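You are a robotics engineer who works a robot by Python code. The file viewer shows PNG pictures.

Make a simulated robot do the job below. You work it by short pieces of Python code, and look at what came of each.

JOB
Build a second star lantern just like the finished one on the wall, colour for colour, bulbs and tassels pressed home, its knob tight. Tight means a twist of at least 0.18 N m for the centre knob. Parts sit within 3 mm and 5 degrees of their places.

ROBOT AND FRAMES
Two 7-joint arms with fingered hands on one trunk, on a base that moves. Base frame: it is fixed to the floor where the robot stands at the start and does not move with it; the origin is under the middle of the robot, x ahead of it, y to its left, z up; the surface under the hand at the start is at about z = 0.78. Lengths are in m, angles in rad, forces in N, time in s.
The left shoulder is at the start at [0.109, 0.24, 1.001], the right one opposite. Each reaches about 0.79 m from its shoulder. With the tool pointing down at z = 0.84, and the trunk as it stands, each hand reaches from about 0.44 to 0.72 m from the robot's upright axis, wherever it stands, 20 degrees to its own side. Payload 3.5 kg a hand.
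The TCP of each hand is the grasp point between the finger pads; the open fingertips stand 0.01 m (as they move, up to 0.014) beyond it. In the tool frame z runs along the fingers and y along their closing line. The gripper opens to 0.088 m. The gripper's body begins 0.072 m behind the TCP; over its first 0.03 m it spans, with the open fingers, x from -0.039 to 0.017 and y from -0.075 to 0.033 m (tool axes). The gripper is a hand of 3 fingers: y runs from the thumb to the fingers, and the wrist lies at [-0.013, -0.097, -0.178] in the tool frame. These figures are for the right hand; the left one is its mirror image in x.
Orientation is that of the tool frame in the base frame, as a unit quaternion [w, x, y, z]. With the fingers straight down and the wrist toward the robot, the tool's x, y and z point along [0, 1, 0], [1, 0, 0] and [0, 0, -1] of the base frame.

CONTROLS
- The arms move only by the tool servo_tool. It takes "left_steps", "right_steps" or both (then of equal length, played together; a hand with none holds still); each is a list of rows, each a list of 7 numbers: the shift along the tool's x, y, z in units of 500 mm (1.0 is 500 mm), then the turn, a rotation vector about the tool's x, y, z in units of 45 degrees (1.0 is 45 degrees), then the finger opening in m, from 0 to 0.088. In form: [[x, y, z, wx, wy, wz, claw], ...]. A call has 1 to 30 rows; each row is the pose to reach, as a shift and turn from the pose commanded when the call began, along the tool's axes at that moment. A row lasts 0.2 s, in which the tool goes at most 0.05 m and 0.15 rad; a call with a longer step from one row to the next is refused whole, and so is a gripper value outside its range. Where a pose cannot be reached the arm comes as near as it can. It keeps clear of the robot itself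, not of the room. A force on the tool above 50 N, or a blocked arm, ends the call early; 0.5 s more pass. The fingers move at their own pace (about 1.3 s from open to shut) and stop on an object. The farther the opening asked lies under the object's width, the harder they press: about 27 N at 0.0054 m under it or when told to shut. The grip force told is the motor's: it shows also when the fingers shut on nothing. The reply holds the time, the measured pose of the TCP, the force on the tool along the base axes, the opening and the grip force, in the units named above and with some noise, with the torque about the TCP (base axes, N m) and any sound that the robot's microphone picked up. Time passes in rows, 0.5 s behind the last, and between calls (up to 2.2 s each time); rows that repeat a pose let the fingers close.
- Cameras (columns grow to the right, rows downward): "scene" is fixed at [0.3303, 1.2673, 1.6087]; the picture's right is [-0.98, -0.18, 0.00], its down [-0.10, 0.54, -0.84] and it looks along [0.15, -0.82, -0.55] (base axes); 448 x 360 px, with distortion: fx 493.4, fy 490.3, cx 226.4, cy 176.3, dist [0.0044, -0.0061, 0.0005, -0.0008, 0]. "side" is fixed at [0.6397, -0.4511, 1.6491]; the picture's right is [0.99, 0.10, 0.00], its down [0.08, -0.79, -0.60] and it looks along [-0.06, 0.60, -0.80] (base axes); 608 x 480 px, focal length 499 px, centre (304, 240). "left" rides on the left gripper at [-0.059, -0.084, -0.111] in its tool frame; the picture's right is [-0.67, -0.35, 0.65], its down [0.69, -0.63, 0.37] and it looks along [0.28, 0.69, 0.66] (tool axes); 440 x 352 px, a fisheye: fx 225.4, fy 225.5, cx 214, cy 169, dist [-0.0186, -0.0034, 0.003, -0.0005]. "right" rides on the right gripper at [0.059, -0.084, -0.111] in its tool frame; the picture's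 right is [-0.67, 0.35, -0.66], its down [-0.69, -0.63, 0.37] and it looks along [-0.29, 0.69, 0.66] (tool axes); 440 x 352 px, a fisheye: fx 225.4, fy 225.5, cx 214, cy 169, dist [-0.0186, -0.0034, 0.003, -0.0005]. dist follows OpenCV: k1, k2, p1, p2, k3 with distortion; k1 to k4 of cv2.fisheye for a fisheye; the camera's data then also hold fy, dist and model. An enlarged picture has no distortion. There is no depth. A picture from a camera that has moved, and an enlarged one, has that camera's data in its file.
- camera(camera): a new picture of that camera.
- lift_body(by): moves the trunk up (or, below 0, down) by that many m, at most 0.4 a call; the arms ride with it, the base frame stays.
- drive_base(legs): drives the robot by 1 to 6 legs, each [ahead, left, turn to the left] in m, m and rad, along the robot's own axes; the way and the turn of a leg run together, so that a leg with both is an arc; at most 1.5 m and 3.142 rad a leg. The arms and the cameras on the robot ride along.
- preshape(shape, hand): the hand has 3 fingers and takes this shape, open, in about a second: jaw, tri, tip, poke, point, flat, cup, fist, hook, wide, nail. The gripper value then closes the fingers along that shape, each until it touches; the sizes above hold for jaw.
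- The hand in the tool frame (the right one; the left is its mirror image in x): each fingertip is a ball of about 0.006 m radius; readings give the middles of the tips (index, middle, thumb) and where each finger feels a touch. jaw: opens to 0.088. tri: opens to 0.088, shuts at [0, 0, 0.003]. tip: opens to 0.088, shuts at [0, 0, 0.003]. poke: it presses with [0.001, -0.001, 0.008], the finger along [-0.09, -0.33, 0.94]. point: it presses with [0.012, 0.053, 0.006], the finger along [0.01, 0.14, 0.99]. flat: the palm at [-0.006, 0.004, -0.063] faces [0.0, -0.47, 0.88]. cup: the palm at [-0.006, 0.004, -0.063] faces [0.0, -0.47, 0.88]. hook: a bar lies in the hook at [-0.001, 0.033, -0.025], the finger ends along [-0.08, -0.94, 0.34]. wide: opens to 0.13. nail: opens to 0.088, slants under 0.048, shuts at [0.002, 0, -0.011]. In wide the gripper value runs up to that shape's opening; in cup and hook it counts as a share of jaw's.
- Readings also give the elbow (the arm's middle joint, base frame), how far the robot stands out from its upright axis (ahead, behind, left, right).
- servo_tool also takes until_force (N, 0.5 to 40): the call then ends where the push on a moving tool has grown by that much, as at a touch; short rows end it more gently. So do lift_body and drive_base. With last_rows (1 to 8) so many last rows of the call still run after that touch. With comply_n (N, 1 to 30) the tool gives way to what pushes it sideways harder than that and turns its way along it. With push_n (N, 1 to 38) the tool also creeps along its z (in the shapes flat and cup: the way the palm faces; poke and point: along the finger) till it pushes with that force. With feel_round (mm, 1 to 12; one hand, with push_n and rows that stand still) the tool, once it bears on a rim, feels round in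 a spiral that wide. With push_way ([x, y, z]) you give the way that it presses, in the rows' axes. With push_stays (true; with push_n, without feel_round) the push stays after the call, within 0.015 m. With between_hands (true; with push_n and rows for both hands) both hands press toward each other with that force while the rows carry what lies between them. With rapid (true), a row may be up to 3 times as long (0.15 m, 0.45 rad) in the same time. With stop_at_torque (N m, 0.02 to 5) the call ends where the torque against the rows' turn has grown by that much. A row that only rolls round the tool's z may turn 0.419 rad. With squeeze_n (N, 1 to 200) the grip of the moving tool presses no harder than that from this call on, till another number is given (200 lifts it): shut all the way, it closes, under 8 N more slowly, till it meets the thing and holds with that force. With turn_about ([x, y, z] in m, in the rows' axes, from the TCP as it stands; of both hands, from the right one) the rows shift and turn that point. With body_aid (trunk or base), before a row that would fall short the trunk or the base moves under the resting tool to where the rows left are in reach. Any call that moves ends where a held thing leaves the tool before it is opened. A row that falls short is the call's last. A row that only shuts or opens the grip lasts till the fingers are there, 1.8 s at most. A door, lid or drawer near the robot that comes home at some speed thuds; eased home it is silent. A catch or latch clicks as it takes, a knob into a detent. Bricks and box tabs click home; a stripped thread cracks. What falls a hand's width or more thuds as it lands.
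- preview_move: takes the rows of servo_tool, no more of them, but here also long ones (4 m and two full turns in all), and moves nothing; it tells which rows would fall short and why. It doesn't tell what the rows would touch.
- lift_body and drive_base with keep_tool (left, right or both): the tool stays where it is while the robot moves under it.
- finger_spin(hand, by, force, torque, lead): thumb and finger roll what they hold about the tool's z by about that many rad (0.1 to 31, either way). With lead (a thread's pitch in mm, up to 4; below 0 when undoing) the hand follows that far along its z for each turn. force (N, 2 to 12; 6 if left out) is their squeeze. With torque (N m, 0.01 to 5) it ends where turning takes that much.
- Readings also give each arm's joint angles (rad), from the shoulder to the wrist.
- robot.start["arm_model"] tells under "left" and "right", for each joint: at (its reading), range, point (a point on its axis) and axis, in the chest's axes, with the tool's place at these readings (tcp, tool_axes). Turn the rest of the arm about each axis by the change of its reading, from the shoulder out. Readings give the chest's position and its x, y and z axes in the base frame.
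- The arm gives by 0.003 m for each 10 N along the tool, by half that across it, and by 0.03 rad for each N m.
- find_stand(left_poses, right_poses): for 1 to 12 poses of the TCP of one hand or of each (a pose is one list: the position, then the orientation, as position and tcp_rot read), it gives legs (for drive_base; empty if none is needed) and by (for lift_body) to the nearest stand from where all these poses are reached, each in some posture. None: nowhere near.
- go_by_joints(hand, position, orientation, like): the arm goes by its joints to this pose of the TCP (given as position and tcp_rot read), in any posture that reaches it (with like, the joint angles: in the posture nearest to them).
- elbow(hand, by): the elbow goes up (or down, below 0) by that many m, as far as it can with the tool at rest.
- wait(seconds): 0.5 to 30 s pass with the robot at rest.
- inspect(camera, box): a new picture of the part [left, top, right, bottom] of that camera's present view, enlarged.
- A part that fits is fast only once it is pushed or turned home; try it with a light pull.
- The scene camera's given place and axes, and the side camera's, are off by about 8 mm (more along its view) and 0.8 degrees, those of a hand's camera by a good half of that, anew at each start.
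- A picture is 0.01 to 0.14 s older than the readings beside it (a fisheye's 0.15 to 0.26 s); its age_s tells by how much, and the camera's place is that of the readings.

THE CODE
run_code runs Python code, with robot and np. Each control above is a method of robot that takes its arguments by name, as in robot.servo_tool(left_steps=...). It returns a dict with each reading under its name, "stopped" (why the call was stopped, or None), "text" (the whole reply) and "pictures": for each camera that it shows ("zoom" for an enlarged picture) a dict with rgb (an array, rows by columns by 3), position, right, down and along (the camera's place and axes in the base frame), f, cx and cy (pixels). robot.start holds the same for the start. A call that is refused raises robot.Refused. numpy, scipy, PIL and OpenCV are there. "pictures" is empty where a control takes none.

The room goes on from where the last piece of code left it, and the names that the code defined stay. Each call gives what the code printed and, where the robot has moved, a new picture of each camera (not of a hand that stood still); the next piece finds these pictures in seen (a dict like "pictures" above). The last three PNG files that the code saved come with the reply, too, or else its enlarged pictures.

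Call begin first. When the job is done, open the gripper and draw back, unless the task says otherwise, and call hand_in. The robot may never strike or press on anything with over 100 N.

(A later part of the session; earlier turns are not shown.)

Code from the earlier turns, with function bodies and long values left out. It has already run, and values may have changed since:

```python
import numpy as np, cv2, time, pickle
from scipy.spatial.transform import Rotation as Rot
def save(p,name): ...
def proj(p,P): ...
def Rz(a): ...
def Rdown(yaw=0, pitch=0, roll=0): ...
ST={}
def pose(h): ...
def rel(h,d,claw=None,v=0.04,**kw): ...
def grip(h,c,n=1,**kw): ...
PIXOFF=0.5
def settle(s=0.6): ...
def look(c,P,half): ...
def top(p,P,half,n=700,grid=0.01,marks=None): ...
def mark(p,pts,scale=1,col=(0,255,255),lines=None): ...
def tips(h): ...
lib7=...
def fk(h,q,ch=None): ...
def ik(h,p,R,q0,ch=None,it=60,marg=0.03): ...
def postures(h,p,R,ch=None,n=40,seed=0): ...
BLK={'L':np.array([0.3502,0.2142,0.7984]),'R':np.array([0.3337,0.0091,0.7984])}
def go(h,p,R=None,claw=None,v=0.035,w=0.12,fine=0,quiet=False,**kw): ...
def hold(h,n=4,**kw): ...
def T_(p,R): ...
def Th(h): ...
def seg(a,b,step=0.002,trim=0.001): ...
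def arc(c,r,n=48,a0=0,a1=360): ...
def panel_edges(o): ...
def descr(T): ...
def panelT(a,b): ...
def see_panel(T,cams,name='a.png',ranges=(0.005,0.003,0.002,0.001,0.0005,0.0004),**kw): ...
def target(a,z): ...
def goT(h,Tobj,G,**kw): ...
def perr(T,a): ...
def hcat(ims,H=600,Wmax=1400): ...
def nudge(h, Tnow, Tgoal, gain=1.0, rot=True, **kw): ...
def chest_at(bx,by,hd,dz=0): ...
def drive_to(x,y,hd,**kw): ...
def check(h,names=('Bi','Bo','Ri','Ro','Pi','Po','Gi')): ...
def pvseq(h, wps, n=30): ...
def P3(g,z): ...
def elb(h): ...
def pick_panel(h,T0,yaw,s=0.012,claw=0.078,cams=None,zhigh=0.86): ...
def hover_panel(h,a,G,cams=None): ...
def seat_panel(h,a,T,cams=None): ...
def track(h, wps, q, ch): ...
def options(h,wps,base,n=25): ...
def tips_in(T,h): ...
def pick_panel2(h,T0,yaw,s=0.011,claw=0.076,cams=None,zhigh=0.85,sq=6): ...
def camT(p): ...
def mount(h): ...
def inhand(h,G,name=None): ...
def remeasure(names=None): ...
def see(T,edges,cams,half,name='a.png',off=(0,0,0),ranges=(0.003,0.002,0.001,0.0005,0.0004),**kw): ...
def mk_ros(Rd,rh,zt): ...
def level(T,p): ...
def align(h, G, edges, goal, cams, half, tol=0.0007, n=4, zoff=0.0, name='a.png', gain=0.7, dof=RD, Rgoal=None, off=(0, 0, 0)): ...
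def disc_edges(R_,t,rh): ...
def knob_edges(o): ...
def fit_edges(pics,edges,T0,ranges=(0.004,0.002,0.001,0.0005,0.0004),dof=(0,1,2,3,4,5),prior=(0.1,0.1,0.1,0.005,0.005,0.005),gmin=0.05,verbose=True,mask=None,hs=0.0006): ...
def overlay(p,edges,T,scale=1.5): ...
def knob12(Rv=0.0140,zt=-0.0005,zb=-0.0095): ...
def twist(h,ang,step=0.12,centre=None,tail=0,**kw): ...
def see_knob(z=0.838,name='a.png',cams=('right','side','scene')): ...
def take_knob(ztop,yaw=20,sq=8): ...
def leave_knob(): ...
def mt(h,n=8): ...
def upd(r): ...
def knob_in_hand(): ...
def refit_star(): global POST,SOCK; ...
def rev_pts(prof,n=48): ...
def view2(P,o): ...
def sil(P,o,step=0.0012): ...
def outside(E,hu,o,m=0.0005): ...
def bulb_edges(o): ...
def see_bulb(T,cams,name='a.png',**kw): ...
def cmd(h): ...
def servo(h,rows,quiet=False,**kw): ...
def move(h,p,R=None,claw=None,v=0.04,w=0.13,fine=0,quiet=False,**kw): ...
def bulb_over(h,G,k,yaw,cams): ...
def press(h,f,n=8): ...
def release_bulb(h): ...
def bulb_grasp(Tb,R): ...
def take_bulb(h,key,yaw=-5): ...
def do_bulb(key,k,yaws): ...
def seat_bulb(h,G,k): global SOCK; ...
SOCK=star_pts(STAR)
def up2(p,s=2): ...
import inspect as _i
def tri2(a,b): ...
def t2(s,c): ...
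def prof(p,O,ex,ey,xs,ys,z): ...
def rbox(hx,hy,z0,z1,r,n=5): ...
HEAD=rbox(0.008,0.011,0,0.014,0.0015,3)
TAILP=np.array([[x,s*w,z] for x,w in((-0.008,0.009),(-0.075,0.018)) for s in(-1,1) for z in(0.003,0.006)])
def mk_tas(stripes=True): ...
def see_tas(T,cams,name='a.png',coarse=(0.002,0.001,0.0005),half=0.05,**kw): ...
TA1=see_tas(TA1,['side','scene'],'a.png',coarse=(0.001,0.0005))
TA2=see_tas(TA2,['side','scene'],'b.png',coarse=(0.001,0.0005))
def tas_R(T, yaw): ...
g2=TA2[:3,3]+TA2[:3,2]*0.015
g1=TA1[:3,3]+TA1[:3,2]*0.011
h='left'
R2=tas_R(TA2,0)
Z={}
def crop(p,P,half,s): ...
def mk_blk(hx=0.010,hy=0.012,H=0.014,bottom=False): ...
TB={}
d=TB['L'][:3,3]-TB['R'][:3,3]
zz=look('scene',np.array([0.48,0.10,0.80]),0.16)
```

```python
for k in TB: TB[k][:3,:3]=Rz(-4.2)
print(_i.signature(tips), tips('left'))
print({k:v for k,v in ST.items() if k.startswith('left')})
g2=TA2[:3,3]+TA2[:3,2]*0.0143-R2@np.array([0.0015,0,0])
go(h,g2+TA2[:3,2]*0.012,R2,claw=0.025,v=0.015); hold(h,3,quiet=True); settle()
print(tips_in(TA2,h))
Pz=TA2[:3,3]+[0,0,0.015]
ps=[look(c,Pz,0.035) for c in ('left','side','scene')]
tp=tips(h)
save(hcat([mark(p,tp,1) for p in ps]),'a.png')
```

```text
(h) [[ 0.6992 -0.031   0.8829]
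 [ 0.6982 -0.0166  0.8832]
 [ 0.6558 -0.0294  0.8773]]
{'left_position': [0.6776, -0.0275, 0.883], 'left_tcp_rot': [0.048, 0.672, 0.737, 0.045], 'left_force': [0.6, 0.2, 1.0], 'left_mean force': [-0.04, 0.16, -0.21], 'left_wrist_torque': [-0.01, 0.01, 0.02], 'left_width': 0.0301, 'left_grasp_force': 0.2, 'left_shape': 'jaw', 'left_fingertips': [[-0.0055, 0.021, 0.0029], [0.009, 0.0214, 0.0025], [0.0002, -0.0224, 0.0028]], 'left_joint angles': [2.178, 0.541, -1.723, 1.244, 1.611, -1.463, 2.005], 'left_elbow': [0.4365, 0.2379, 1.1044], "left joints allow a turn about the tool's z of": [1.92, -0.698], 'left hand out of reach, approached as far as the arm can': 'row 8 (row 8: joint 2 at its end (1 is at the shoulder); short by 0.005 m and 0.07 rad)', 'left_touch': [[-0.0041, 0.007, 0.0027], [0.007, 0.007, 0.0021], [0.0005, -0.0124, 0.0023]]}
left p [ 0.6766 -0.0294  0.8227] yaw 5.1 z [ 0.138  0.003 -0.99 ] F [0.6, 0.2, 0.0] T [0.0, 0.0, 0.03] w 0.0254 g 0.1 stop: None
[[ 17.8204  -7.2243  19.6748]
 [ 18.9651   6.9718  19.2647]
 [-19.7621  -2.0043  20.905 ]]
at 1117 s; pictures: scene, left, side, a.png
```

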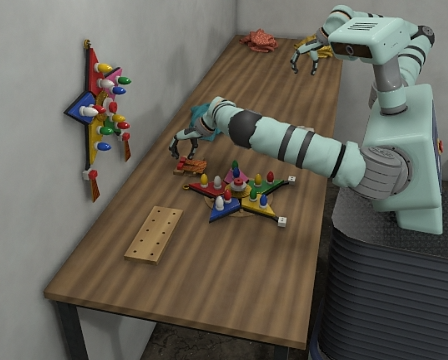

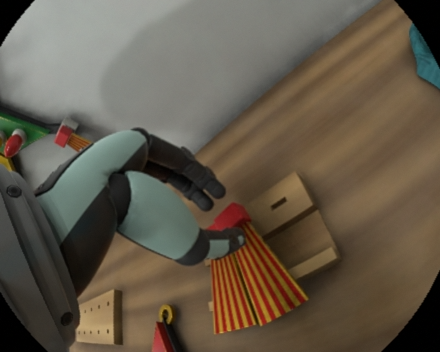

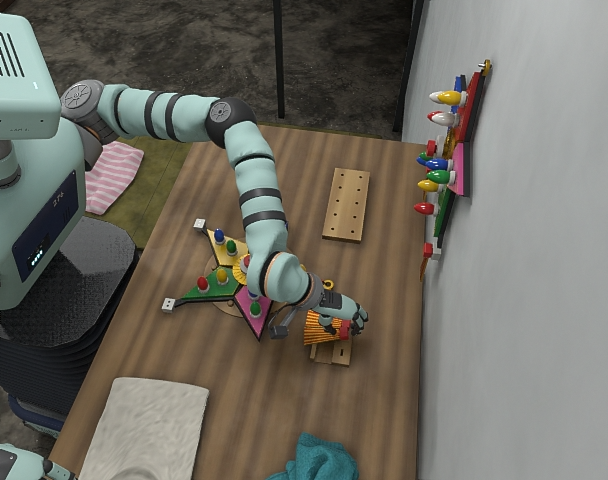

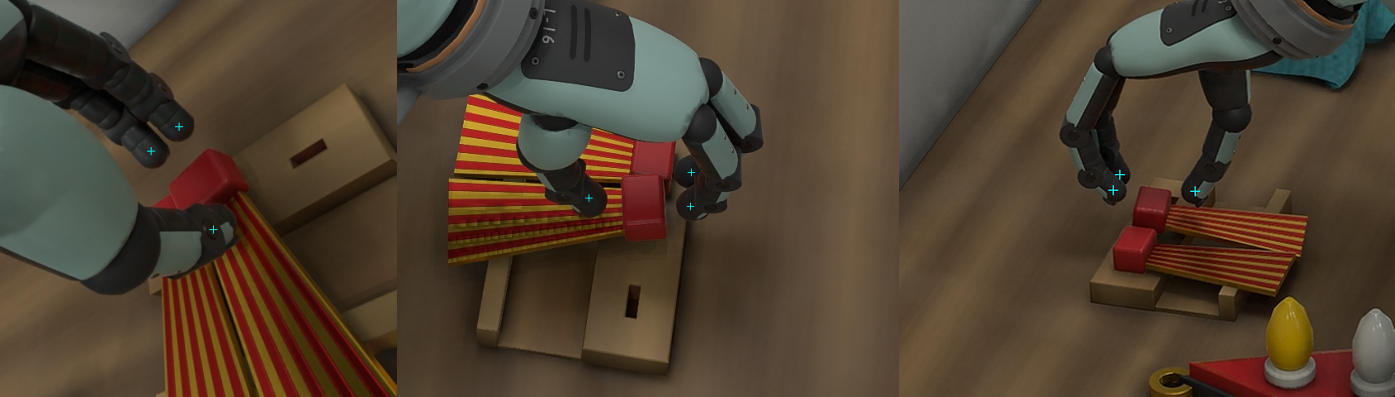

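```python
p,R=cmd(h)
r=go(h,p-TA2[:3,2]*0.012+TA2[:3,0]*0.0007,R,v=0.001,until_force=1.2); hold(h,4); settle()
print(tips_in(TA2,h))
ps=[look(c,Pz,0.035) for c in ('left','side','scene')]
tp=tips(h)
save(hcat([mark(p,tp,1) for p in ps]),'a.png')
T=see_tas(TA2,['side','scene'],'b.png',coarse=(0.001,0.0005))
```

```text
left p [ 0.678  -0.029   0.8157] yaw 5.1 z [ 0.138  0.003 -0.99 ] F [-0.1, -0.1, 0.4] T [0.03, -0.01, 0.0] w 0.0255 g 0.1 stop: stopped in row 11 (left hand): the force on the tool changed by as much as was asked; the commanded pose now lies on the row's line, as far along as the tool got
left p [ 0.678  -0.029   0.8157] yaw 5.1 z [ 0.138  0.003 -0.99 ] F [-0.1, -0.1, 0.4] T [0.03, -0.01, 0.0] w 0.0255 g 0.1 stop: stopped in row 11 (left hand): the force on the tool changed by as much as was asked; the commanded pose now lies on the row's line, as far along as the tool got
left p [ 0.678  -0.0289  0.8159] yaw 5.1 z [ 0.138  0.003 -0.99 ] F [-0.4, -0.7, 0.9] T [0.02, -0.01, 0.0] w 0.0255 g 0.2 stop: None
[[ 19.4774  -7.3023  12.7771]
 [ 20.6221   6.8938  12.367 ]
 [-18.1051  -2.0823  14.0073]]
  fit inliers [0.87 0.71] p [ 0.679  -0.0265  0.7999] yaw 5.30 tilt(x,y of z-axis deg) [-7.97  0.25] camoff []
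at 1121 s; pictures: scene, left, side, a.png, b.png
```

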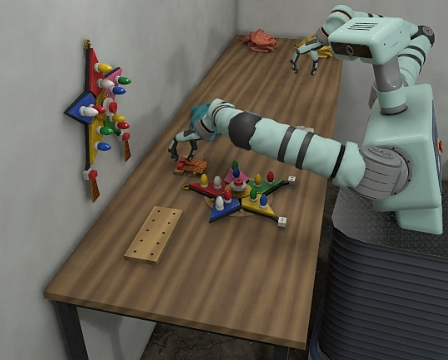

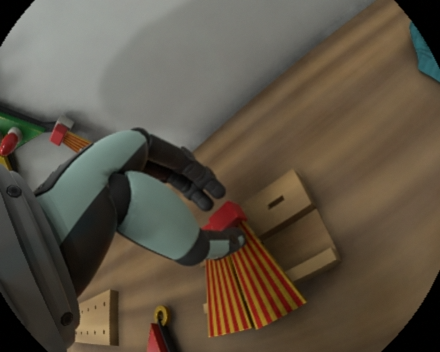

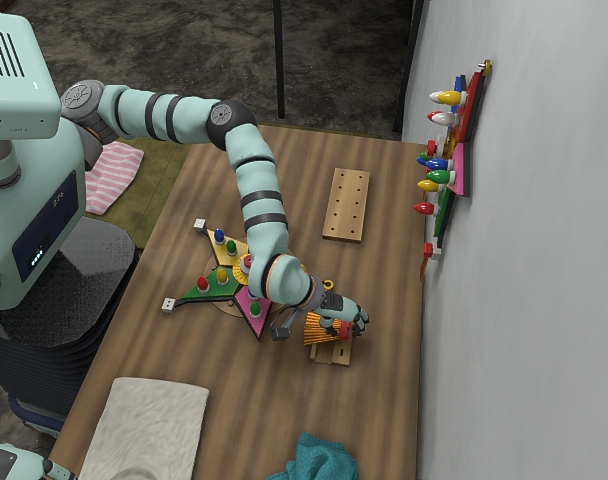

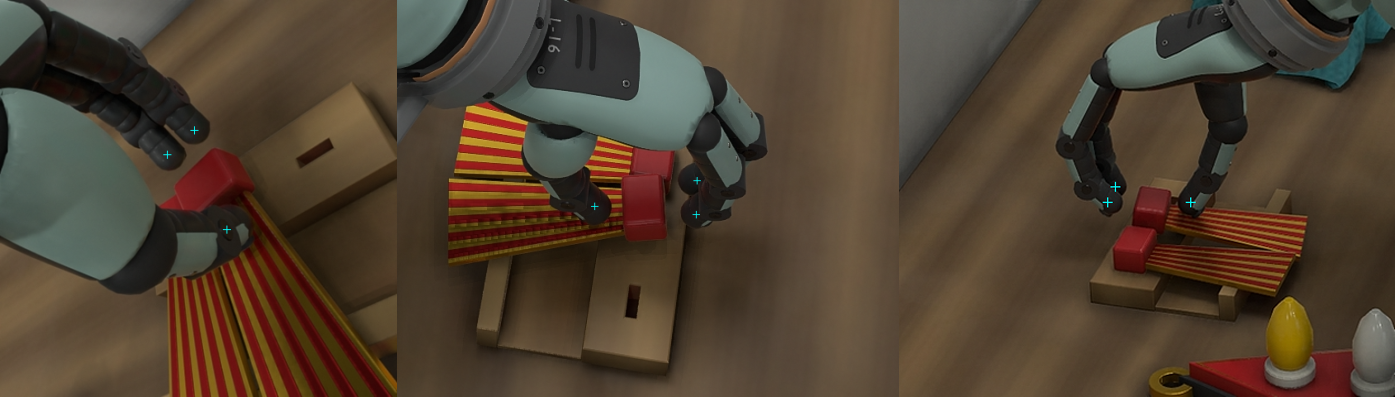

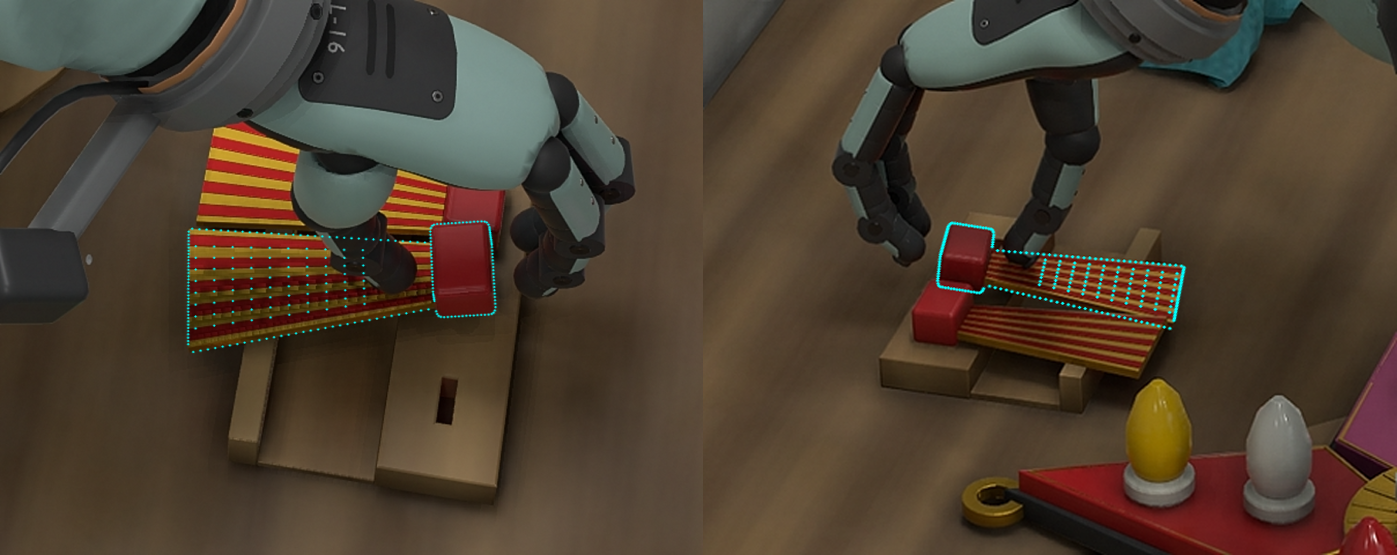

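```python
p,R=cmd(h)
thumb=p+R@np.array([0,-0.019,0.0025])
dR=Rot.from_rotvec(TA2[:3,1]*np.radians(4)).as_matrix()
p2=thumb+dR@(p-thumb)+TA2[:3,2]*0.002-TA2[:3,0]*0.001
go(h,p2,dR@R,claw=0.022,v=0.003,w=0.03,quiet=True); hold(h,2,quiet=True)
p,R=cmd(h)
r=go(h,p-TA2[:3,2]*0.005,R,v=0.001,until_force=1.8,quiet=True); hold(h,4,quiet=True); print(ST['left_mean force'],ST['left_position'])
print(tips_in(TA2,h))
grip(h,0.0,squeeze_n=7); hold(h,4); print(ST['left_mean force']); settle()
print(tips_in(TA2,h))
T=see_tas(TA2,['side','scene'],'b.png',coarse=(0.002,0.001,0.0005))
ps=[look(c,Pz,0.035) for c in ('left','side','scene')]
save(hcat([mark(p,tips(h),1) for p in ps]),'a.png')
```

```text
left p [ 0.6768 -0.0288  0.8144] yaw 5.2 z [ 0.065  0.    -0.998] F [0.0, -0.6, 0.9] T [0.04, 0.02, 0.0] w 0.0219 g 0.0 stop: stopped in row 4 (left hand): the force on the tool changed by as much as was asked; the commanded pose now lies on the row's line, as far along as the tool got
[-0.05, -0.04, 0.05] [0.6769, -0.0288, 0.8144]
[[ 16.6984  -7.2284  11.1783]
 [ 16.6311   6.6744  10.2212]
 [-18.7606  -2.7159  13.0319]]
left p [ 0.6768 -0.0288  0.8146] yaw 5.2 z [ 0.065  0.    -0.998] F [-1.0, -0.1, 1.2] T [-0.01, 0.02, 0.02] w 0.0128 g 6.8 stop: None
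   touch [[-0.0052, 0.0093, 0.0028], [0.0089, 0.0081, 0.0042], [-0.0016, -0.01, 0.0049]]
left p [ 0.6768 -0.0287  0.8145] yaw 5.2 z [ 0.065  0.    -0.998] F [-0.2, -0.2, 1.2] T [-0.01, -0.02, 0.01] w 0.0126 g 7.2 stop: None
   touch [[-0.0059, 0.0096, 0.0033], [0.0092, 0.0098, 0.0041], [-0.0016, -0.0089, 0.004]]
[-0.09, -0.13, 0.66]
[[ 11.5766  -8.0169  10.8621]
 [ 12.2675   7.2834  10.6547]
 [-12.8008  -2.5119  13.3968]]
  fit inliers [0.82 0.64] p [ 0.6786 -0.0265  0.7997] yaw 5.51 tilt(x,y of z-axis deg) [-7.27 -1.25] camoff []
at 1128 s; pictures: scene, left, side, b.png, a.png
```

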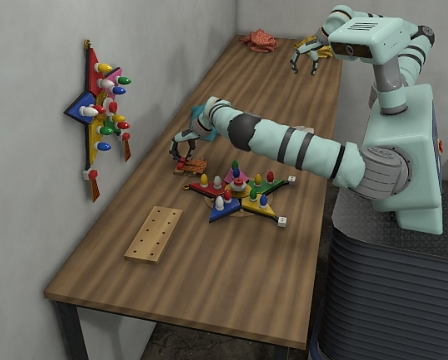

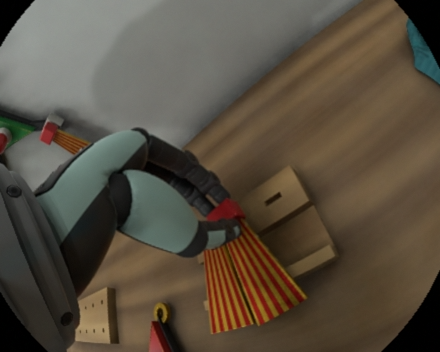

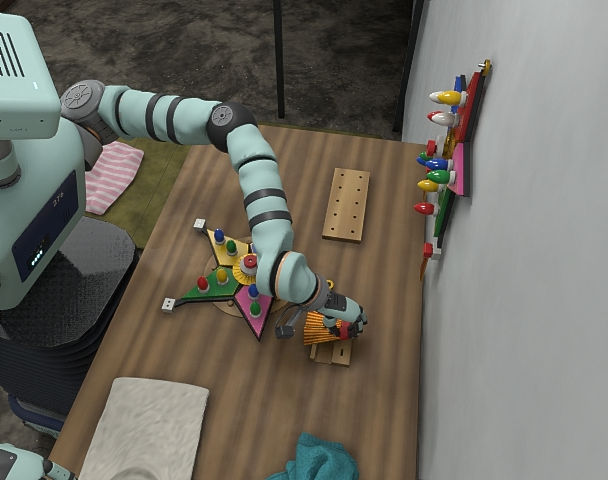

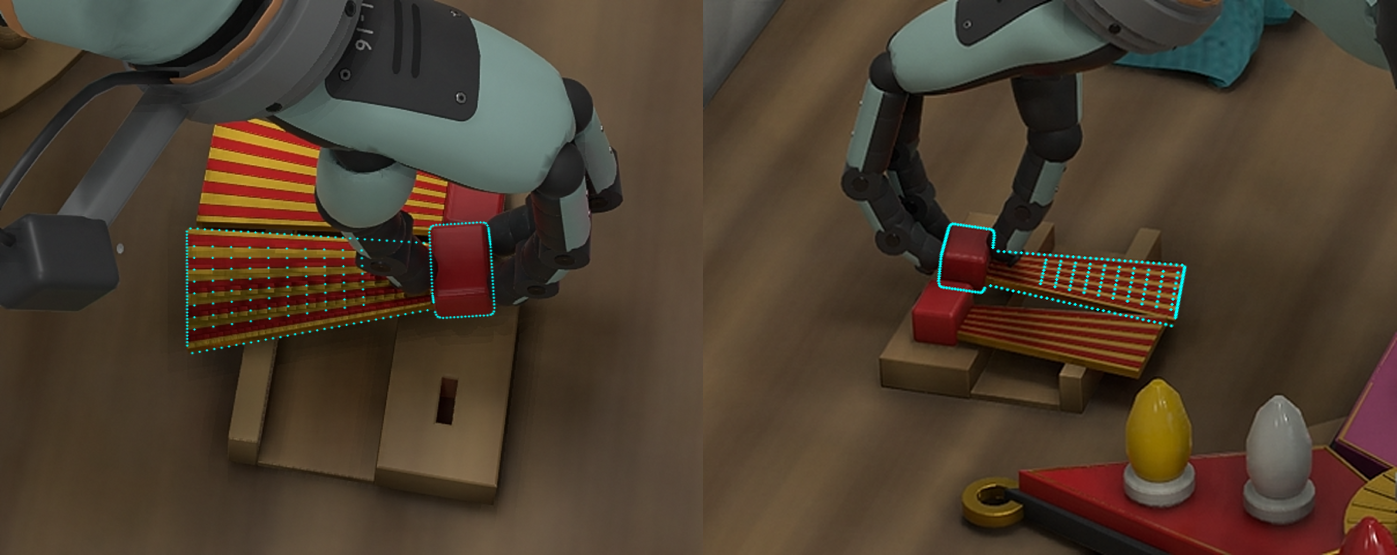

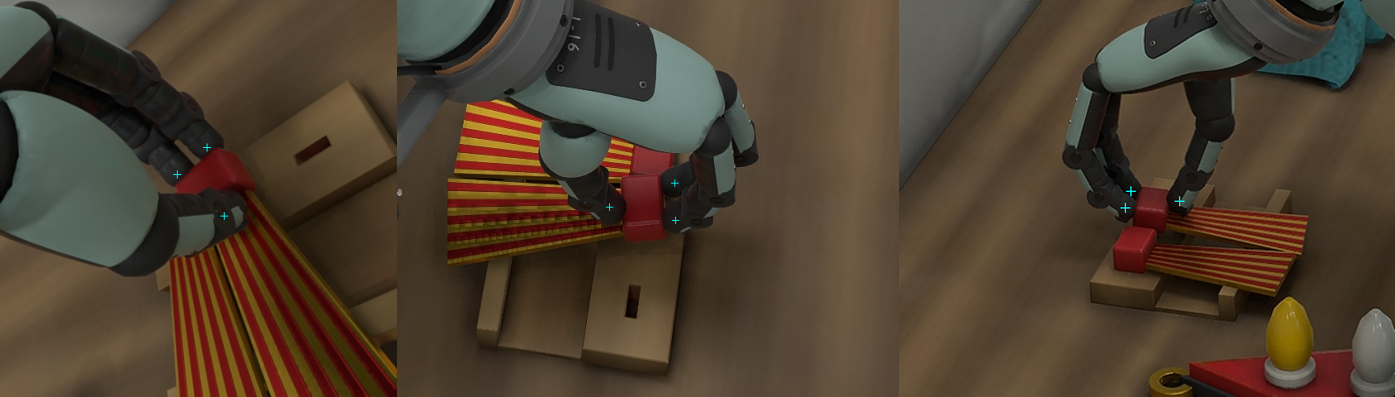

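```python
G=np.linalg.inv(Th(h))@T
rel(h,[0,-0.001,0.004],v=0.001,quiet=True); settle()
T=see_tas(Th(h)@G,['side','scene'],'a.png',coarse=(0.002,0.001,0.0005)); print(ST['left_position'],ST['left_width'])
hold(h,15,quiet=True); settle()
T=see_tas(T,['side','scene'],'b.png',coarse=(0.001,0.0005)); print(ST['left_position'],ST['left_width'])
G=np.linalg.inv(Th(h))@T; print(tips_in(T,h))
# slot position
zs=look('side',np.array([0.676,-0.058,0.792]),0.03)
im,back=top(zs,np.array([0.676,-0.058,0.792]),0.02,600,0.005); save(im,'c.png')
```

```text
fit inliers [0.79 0.62] p [ 0.6783 -0.0278  0.8031] yaw 5.86 tilt(x,y of z-axis deg) [-7.65 -1.64] camoff []
[0.6764, -0.029, 0.8174] 0.0126
  fit inliers [0.79 0.62] p [ 0.6782 -0.0277  0.8031] yaw 5.90 tilt(x,y of z-axis deg) [-7.7  -1.67] camoff []
[0.6765, -0.029, 0.8173] 0.0131
[[ 12.1384  -6.4806  10.8859]
 [ 11.8777   7.8112  10.1895]
 [-10.8659  -0.2553  13.3551]]
at 1133 s; pictures: scene, left, side, a.png, b.png, c.png
```

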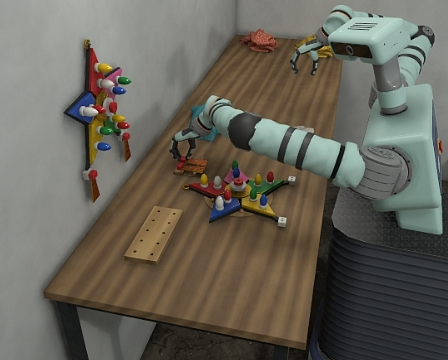

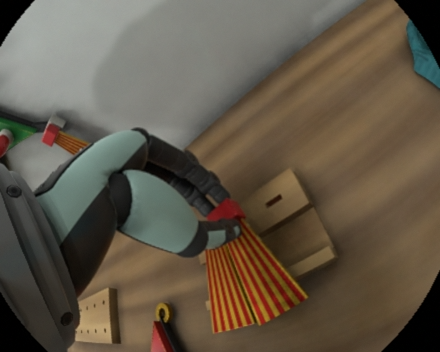

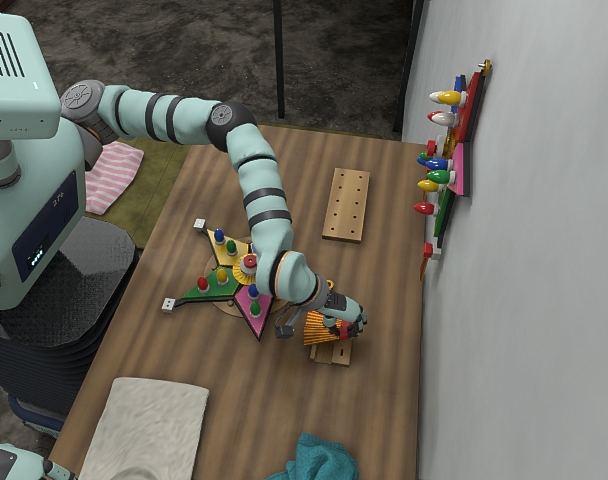

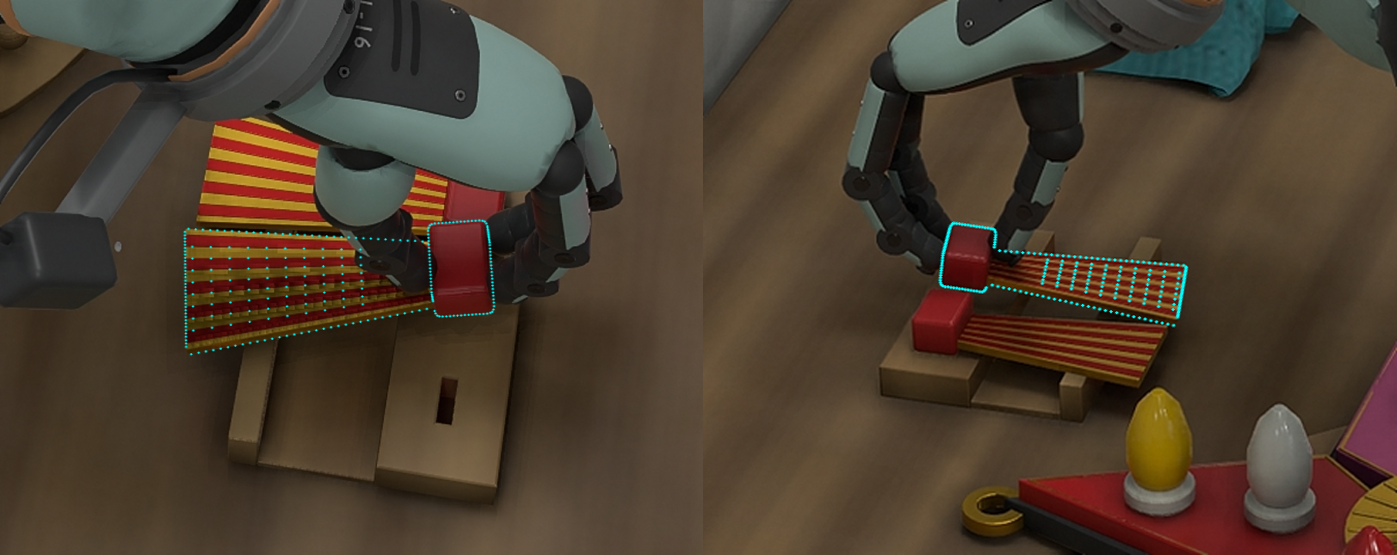

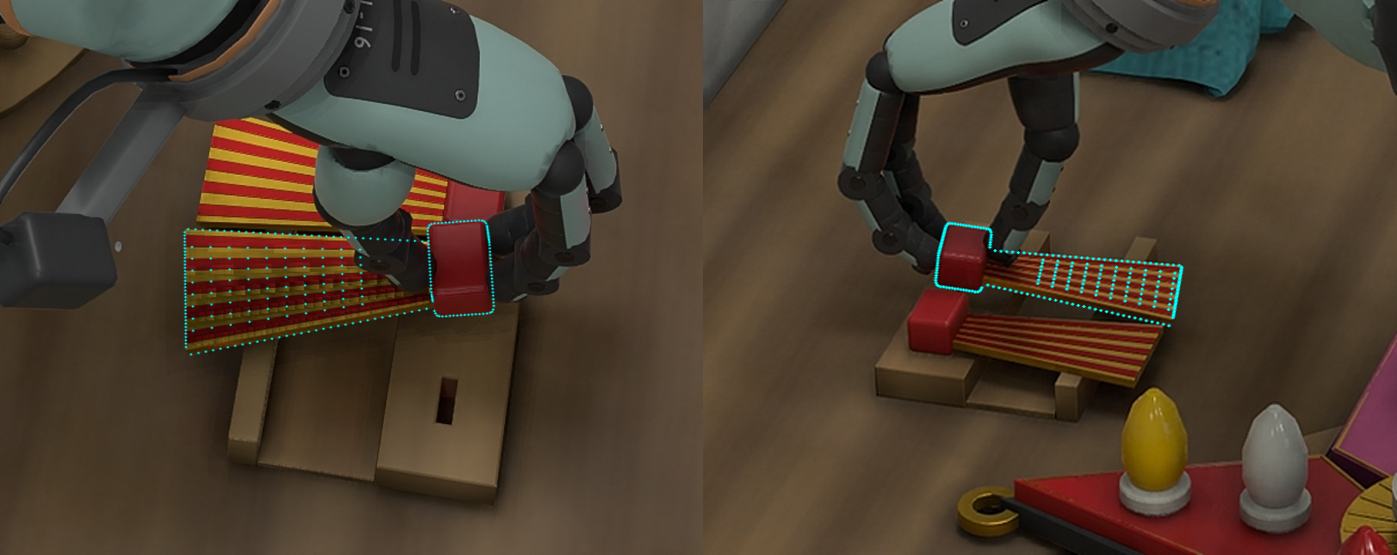

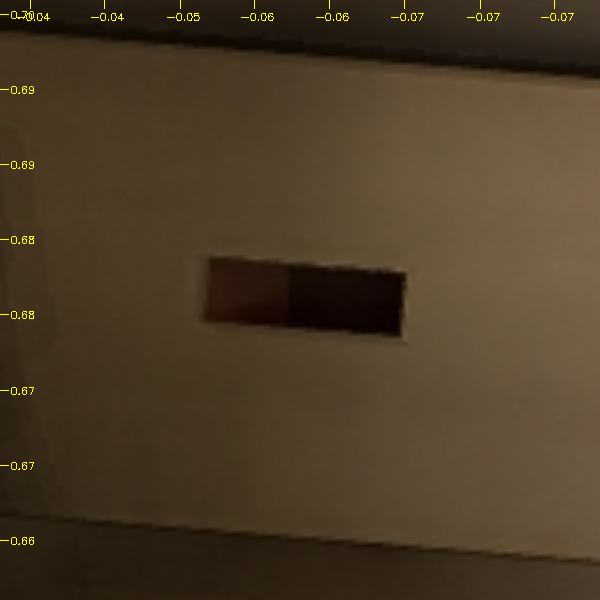

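```python
Tg=T_(np.array([0.672,-0.050,0.8045]),Rz(-4.2))
goT(h,T_(np.array([0.675,-0.050,0.8045]),T[:3,:3]),G,v=0.004,quiet=True)
goT(h,Tg,G,v=0.004,w=0.04,quiet=True); settle()
T=see_tas(Th(h)@G,['side','scene'],None,coarse=(0.002,0.001,0.0005)); G=np.linalg.inv(Th(h))@T
grip(h,0.0,squeeze_n=14); hold(h,5,quiet=True); settle()
T=see_tas(T,['side','scene'],None,coarse=(0.002,0.001,0.0005)); print(ST['left_position'],ST['left_width'])
hold(h,20,quiet=True); settle()
T=see_tas(T,['side','scene'],'a.png',coarse=(0.001,0.0005)); print(ST['left_position'],ST['left_width'],ST['left_grasp_force'])
G=np.linalg.inv(Th(h))@T; print(tips_in(T,h))
def objpose(To): 
    H=To@np.linalg.inv(G); return H[:3,3],H[:3,:3]
way=[(0.64,-0.10,0.815),(0.42,-0.10,0.815),(0.335,-0.05,0.815),(0.335,0.008,0.815),(0.335,0.008,0.795)]
print(pvseq(h,[objpose(T_(np.array(w),Rz(-4.2))) for w in way]))
```

```text
fit inliers [0.59 0.47] p [ 0.6716 -0.0486  0.8043] yaw -3.93 tilt(x,y of z-axis deg) [ 0.21 -5.18] camoff []
left p [ 0.672  -0.0507  0.8201] yaw -5.1 z [-0.069 -0.022 -0.997] F [-0.6, 0.4, -0.1] T [-0.01, 0.01, 0.0] w 0.0125 g 14.1 stop: None
   touch [[-0.0039, 0.0087, 0.0024], [0.0094, 0.0081, 0.0025], [-0.0004, -0.0077, 0.0033]]
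  fit inliers [0.52 0.39] p [ 0.6719 -0.0476  0.8039] yaw -3.65 tilt(x,y of z-axis deg) [ 1.44 -9.13] camoff []
[0.672, -0.0506, 0.8201] 0.0132
  fit inliers [0.53 0.44] p [ 0.6718 -0.048   0.8045] yaw -4.35 tilt(x,y of z-axis deg) [ 0.71 -6.57] camoff []
[0.672, -0.0507, 0.8201] 0.0127 14.2
[[ 11.6401  -5.2806  12.4832]
 [ 11.8987   7.2325  10.9948]
 [-11.797   -0.3355  14.7871]]
(10 rows) left hand would fall short: row 9, 10 (row 9: joint 7 at its end (1 is at the shoulder); short by 0.019 m and 0.0 rad; another posture of the arm reaches the last pose; with body_aid the robot looks for a place from which the rows are in reach)
at 1144 s; pictures: scene, left, side, a.png
```

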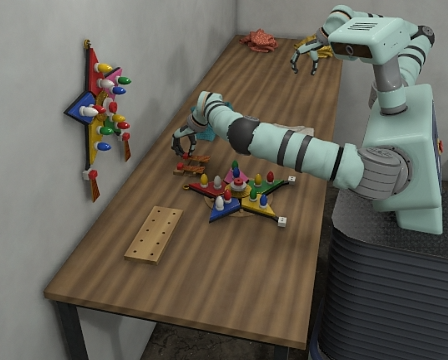

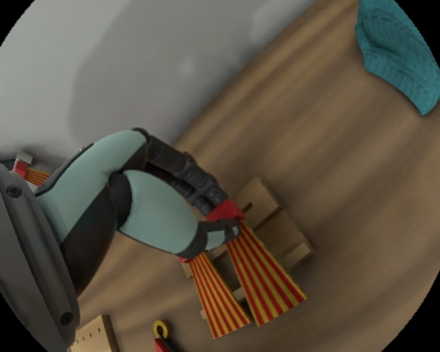

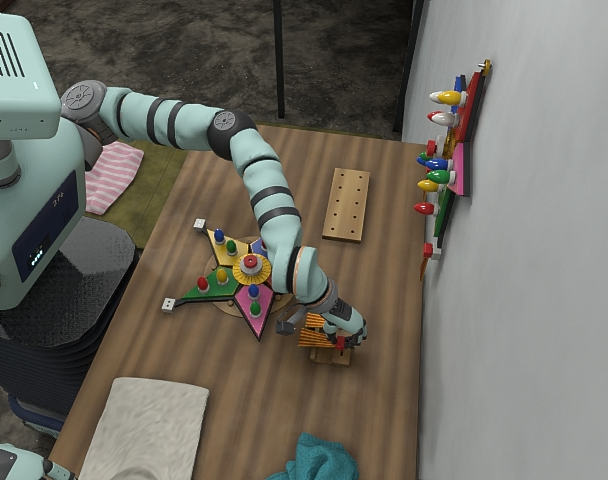

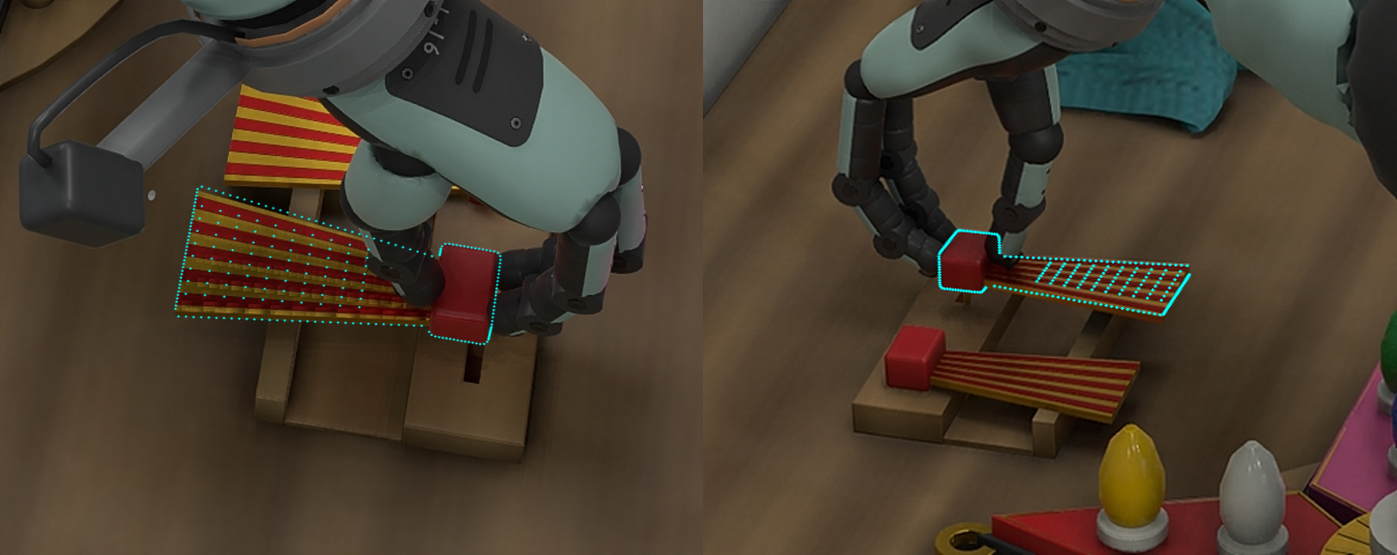

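```python
lib17='''
def mk_tas(stripes=True):
    def f(o):
        h,hh=sil(HEAD,o,0.001); _,ht=sil(TAILP,o,0.01); zt=0.006; zb=0.003; E=[]
        h=h[np.r_[np.linalg.norm(np.diff(h[:,:3],axis=0),axis=1),1]>0.0004]
        h=h[(h[:,2]>0.0075)|outside(h,ht,o,0.0008)]
        for s in(-1,1):
            a=np.array([-0.009,s*0.00913]); b=np.array([-0.075,s*0.018]); n=np.array([0.133,s*0.991]); v=n@(o[:2]-a)/np.linalg.norm(o)
            z=zb if v>0.05 else zt
            E.append(seg([*a,z],[*b,z],0.002,0.001))
        v=-(o[0]+0.075)/np.linalg.norm(o); z=zb if v>0.05 else zt
        E.append(seg([-0.075,-0.018,z],[-0.075,0.018,z],0.001,0.001))
        if stripes:
            for fr in(-0.9,-0.7,-0.5,-0.3,-0.1,0.1,0.3,0.5,0.7,0.9):
                E.append(seg([-0.025,fr*0.01128,zt],[-0.075,fr*0.018,zt],0.005,0.002))
        E=np.vstack(E); E=E[outside(E,hh,o,0.001)]
        return np.vstack([h,E])
    return f
tas0=mk_tas(False); tas1=mk_tas(True)
_x,_f=np.meshgrid(np.arange(-0.078,-0.012,0.002),np.arange(-1.25,1.251,0.05))
_hw=0.009+0.009*(-_x-0.008)/0.067
TPTS=np.c_[_x.ravel(),(_f*_hw).ravel(),0.006+0*_x.ravel()]
_in=(np.abs(_f)<0.99)&(_x>-0.0745)
TTPL=np.where(_in,-np.clip(1.6*np.cos(_f*np.pi/0.2),-1,1),0).ravel()   # red -1, yellow +1
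def tas_feat(p):
    a=cv2.GaussianBlur(p['rgb'].astype(np.float32),(0,0),0.6)+3; R_,G_,B_=a[...,0],a[...,1],a[...,2]
    g=G_/R_; b=B_/R_
    return (np.exp(-((g-0.75)/0.2)**2)*(b<0.42)-np.exp(-((g-0.15)/0.2)**2)).astype(np.float32)
def tas_score(pics,F,T):
    s=0
    for p,f in zip(pics,F):
        uv=(proj(p,TPTS@T[:3,:3].T+T[:3,3])-PIXOFF).astype(np.float32)
        v=cv2.remap(f,uv[None,:,0],uv[None,:,1],cv2.INTER_LINEAR)[0]
        s+=(v*TTPL).sum()/np.abs(TTPL).sum()
    return s/len(pics)
def see_tas(T,cams,name='a.png',half=0.05,n=14,sp=0.0012,sa=1.5,**kw):
    c=T[:3,3]-0.03*T[:3,0]+0.005*T[:3,2]; pics=[look(k,c,half) for k in cams]; F=[tas_feat(p) for p in pics]
    rng=np.random.default_rng(1); C=[]
    for i in range(1500):
        Tn=T.copy()
        if i: Tn[:3,:3]=Rot.from_rotvec(rng.normal(0,np.radians(sa),3)).as_matrix()@T[:3,:3]; Tn[:3,3]+=rng.normal(0,sp,3)
        C.append((tas_score(pics,F,Tn),i,Tn))
    C.sort(key=lambda c:-c[0]); best=None
    for T0 in [T]+[c[2] for c in C[:n//2]]:
        Tn,Q=fit_edges(pics,tas1,T0,ranges=(0.0008,0.0005,0.0004),verbose=False,**kw)
        s=np.mean(Q)+0.5*tas_score(pics,F,Tn)
        if best is None or s>best[0]: best=(s,Tn)
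    T,Q=fit_edges(pics,tas1,best[1],ranges=(0.0005,0.0004),**kw); print('   stripe score %.2f'%tas_score(pics,F,T))
    if name: save(hcat([overlay(p,tas1,T) for p in pics]),name)
    return T
'''
exec(lib17)
t0=time.time()
T=see_tas(Tg,['side','scene'],'a.png'); print(time.time()-t0)
T3=see_tas(T,['left','side','scene'],'b.png')
```

```text
fit inliers [0.79 0.66] p [ 0.6719 -0.0486  0.8043] yaw -4.50 tilt(x,y of z-axis deg) [ 0.31 -0.34] camoff []
   stripe score 0.66
7.542469024658203
  fit inliers [0.73 0.77 0.66] p [ 0.6719 -0.0485  0.8043] yaw -4.44 tilt(x,y of z-axis deg) [ 0.34 -0.33] camoff [ 0.5  0.6 -1.2]
   stripe score 0.68
at 1144 s; pictures: a.png, b.png
```

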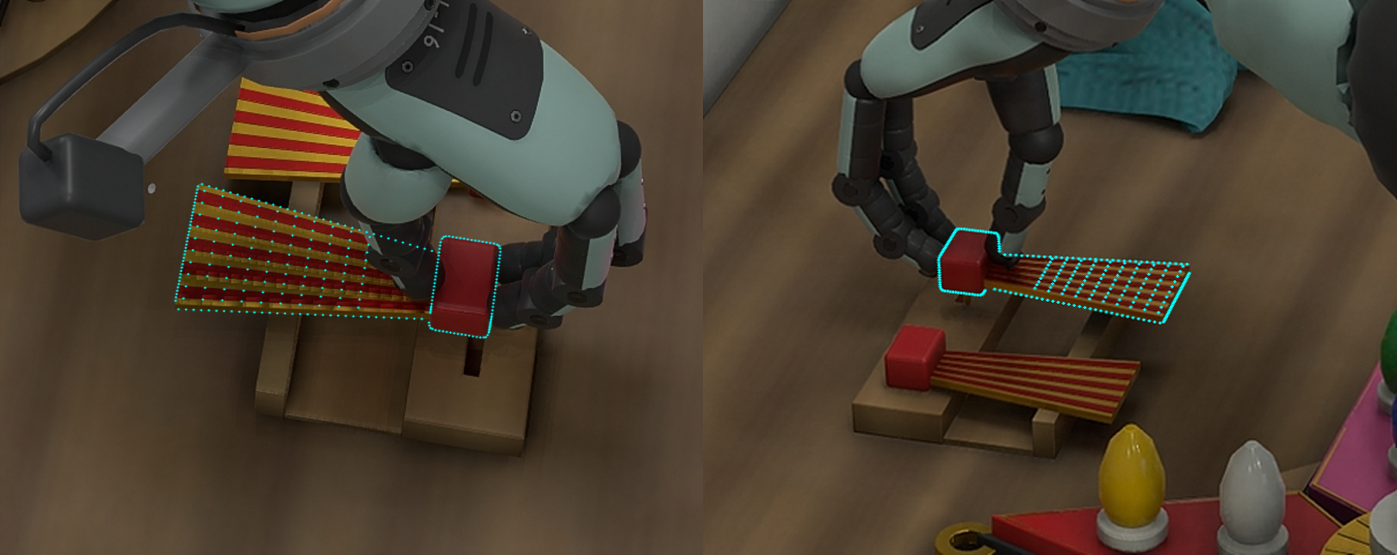

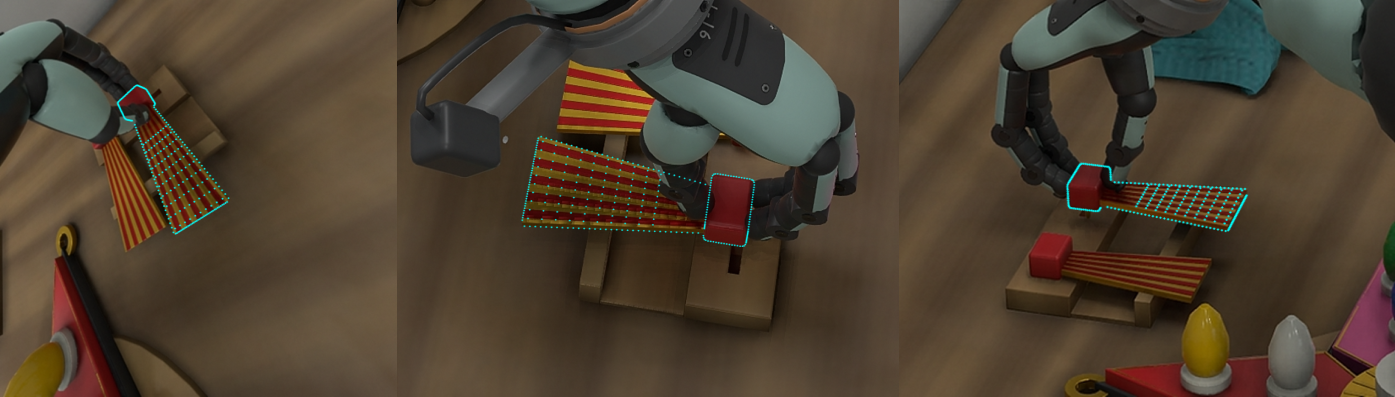

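```python
T=T3; G=np.linalg.inv(Th(h))@T
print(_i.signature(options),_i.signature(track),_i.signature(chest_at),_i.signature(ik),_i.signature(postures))
print(lib7)
print(robot.start['arm_model']['left'])
```

```text
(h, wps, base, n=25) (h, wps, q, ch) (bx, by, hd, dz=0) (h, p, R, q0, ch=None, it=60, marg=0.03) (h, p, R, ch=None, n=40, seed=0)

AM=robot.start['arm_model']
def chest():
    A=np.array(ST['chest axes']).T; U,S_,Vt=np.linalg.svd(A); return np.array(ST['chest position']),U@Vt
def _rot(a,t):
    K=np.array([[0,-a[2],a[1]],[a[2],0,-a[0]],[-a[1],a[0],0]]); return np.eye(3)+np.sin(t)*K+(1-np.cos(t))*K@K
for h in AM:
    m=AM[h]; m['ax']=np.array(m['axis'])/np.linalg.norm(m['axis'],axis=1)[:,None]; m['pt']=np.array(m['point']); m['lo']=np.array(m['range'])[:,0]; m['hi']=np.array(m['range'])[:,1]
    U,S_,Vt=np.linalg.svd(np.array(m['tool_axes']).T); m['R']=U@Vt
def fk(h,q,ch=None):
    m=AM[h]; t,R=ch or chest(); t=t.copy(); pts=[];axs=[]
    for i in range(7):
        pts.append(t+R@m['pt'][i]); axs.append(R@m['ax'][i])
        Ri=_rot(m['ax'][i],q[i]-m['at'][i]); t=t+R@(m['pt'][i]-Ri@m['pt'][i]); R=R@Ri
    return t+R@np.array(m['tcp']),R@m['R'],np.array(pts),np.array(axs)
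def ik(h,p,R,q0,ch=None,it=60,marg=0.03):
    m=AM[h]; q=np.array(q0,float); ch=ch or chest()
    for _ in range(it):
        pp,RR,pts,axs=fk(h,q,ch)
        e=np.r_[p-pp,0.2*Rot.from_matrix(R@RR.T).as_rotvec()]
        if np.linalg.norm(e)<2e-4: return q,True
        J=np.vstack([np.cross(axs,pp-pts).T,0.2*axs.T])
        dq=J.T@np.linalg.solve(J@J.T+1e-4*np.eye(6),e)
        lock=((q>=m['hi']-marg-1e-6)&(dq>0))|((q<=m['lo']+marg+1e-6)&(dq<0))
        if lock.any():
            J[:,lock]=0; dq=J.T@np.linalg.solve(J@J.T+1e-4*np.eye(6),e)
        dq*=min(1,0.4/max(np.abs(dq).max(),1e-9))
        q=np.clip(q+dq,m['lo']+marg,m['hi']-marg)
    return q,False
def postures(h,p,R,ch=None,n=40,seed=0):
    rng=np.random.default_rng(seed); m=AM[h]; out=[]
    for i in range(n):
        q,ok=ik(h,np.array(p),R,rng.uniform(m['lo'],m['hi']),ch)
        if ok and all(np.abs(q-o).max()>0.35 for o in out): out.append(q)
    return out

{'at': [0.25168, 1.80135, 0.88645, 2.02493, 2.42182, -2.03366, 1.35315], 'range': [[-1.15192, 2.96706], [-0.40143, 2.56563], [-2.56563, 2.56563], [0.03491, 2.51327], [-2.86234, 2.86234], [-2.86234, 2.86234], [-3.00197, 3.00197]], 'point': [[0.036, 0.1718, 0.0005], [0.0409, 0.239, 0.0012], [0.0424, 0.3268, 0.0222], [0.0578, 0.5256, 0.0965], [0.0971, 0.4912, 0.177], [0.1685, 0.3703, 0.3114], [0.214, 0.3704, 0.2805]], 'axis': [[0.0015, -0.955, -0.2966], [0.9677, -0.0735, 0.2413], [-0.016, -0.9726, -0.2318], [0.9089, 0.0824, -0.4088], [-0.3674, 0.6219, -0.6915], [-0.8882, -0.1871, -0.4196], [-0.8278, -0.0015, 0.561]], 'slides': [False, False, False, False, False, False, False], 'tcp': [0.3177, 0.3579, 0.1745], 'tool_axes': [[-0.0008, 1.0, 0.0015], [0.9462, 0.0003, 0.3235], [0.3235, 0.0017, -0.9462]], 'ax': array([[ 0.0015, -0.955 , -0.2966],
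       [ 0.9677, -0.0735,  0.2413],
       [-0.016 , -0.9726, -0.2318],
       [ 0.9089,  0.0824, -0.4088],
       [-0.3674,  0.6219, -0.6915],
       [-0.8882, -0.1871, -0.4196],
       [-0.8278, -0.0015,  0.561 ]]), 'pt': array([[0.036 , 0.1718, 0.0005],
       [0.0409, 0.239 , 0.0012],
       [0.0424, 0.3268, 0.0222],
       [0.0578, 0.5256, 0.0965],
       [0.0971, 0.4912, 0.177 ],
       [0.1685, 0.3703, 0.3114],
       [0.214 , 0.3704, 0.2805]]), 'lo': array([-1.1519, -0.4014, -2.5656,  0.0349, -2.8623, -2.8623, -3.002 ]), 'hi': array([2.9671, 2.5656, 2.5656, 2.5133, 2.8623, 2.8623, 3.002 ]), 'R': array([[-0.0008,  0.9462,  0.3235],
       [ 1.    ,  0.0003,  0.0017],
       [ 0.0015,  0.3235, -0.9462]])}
at 1144 s; pictures: none, as the robot has not moved
```

```python
def best_marg(h,p,R,q0,ch):
    res=(0,None)
    q=np.array(q0)
    for m in (0.03,0.1,0.2,0.3,0.4,0.5):
        qn,ok=ik(h,np.array(p),R,q,ch,it=120,marg=m)
        if not ok: break
        q=qn; res=(m,q)
    return res
ql=ST['left_joint angles']; qr=ST['right_joint angles']; print(ql,qr,pose('right'))
KN=np.array([*np.mean([SOCK[k][:2] for k in SOCK],axis=0),0.8357]); print(KN)
for b in [(-0.0155,0.094,-10.6),(-0.11,0.11,-10.6),(-0.16,0.12,-10.6),(-0.16,0.05,0),(-0.2,0.12,0),(-0.16,0.12,0)]:
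    ch=chest_at(*b); o=[]
    for k in 'RL':
        p,R=objpose(TB[k]); m,q=best_marg('left',p,R,ql,ch)
        o.append((k,m,None if q is None else fk('left',q,ch)[2][3].round(2)))
    for yw in (0,45,90):
        m,q=best_marg('right',KN+[0,0,0.01],Rdown(yw),qr,ch); o.append((yw,m))
    print(b,o)
```

```text
[2.014, 0.464, -1.602, 1.054, 1.663, -1.325, 1.63] [1.92, 2.267, -1.148, 2.295, -1.745, 1.433, -3.012] (array([ 0.326 , -0.3548,  0.9986]), array([[ 0.1523,  0.9883, -0.0015],
       [ 0.9883, -0.1523, -0.0013],
       [-0.0015, -0.0013, -1.    ]]))
[0.4843 0.1002 0.8357]
(-0.0155, 0.094, -10.6) [('R', 0.5, array([0.3 , 0.15, 1.26])), ('L', 0, None), (0, 0.5), (45, 0.5), (90, 0)]
(-0.11, 0.11, -10.6) [('R', 0.5, array([0.34, 0.27, 1.13])), ('L', 0, None), (0, 0.5), (45, 0.5), (90, 0)]
(-0.16, 0.12, -10.6) [('R', 0.5, array([0.3 , 0.29, 1.12])), ('L', 0.5, array([0.24, 0.5 , 1.11])), (0, 0.5), (45, 0), (90, 0.5)]
(-0.16, 0.05, 0) [('R', 0.5, array([0.26, 0.3 , 1.11])), ('L', 0.5, array([0.18, 0.49, 1.1 ])), (0, 0.5), (45, 0.5), (90, 0)]
(-0.2, 0.12, 0) [('R', 0.5, array([0.22, 0.3 , 1.09])), ('L', 0.5, array([0.19, 0.5 , 1.09])), (0, 0.5), (45, 0), (90, 0.5)]
(-0.16, 0.12, 0) [('R', 0.5, array([0.26, 0.3 , 1.1 ])), ('L', 0.5, array([0.22, 0.5 , 1.1 ])), (0, 0.5), (45, 0), (90, 0.5)]
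at 1144 s; pictures: none, as the robot has not moved
```

```python
print({k:v for k,v in ST.items() if not k.startswith('left') and not k.startswith('right') and k not in('text','pictures')})
pr,Rr=pose('right')
wp=[(np.array([0.30,-0.42,1.0]),Rdown(-70)),(np.array([0.28,-0.45,1.0]),Rdown(-140))]
print(pvseq('right',wp))
```

```text
{'stopped': None, 'time_s': 1143.5, 'trunk travel left (down, up)': [-0.1, 0.354], 'robot x, y, heading': [-0.0155, 0.0942, -0.185], 'stands out': [0.75, 0.254, 0.299, 0.591], 'chest position': [0.0528, 0.0781, 1.0089], 'chest axes': [[0.9294, -0.1707, -0.3273], [0.1812, 0.9835, 0.0015], [0.3216, -0.0607, 0.9449]], 'stopped in row 10 (left hand)': "the force on the tool changed by as much as was asked; the commanded pose now lies on the row's line, as far along as the tool got", 'stopped in row 11 (left hand)': "the force on the tool changed by as much as was asked; the commanded pose now lies on the row's line, as far along as the tool got", 'stopped in row 10 (right hand)': "the force on the tool changed by as much as was asked; the commanded pose now lies on the row's line, as far along as the tool got", 'stopped in row 6 (right hand)': 'the torque grew by the amount asked; the commanded pose is now the measured one', 'stopped in row 8 (left hand)': "the force on the tool changed by as much as was asked; the commanded pose now lies on the row's line, as far along as the tool got", 'stopped in row 26 (left hand)': "the force on the tool changed by as much as was asked; the commanded pose now lies on the row's line, as far along as the tool got", 'stopped in row 11 (right hand)': "the force on the tool changed by as much as was asked; the commanded pose now lies on the row's line, as far along as the tool got", 'stopped in row 18 (right hand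)': "the force on the tool changed by as much as was asked; the commanded pose now lies on the row's line, as far along as the tool got", 'stopped in row 13 (right hand)': "the force on the tool changed by as much as was asked; the commanded pose now lies on the row's line, as far along as the tool got", 'stopped in row 12 (left hand)': "the force on the tool changed by as much as was asked; the commanded pose now lies on the row's line, as far along as the tool got", 'heard': 'snap', 'stopped in row 13 (left hand)': "the force on the tool changed by as much as was asked; the commanded pose now lies on the row's line, as far along as the tool got", 'stopped in row 4 (left hand)': "the force on the tool changed by as much as was asked; the commanded pose now lies on the row's line, as far along as the tool got"}
(9 rows) every row is in reach
at 1144 s; pictures: scene, side
```

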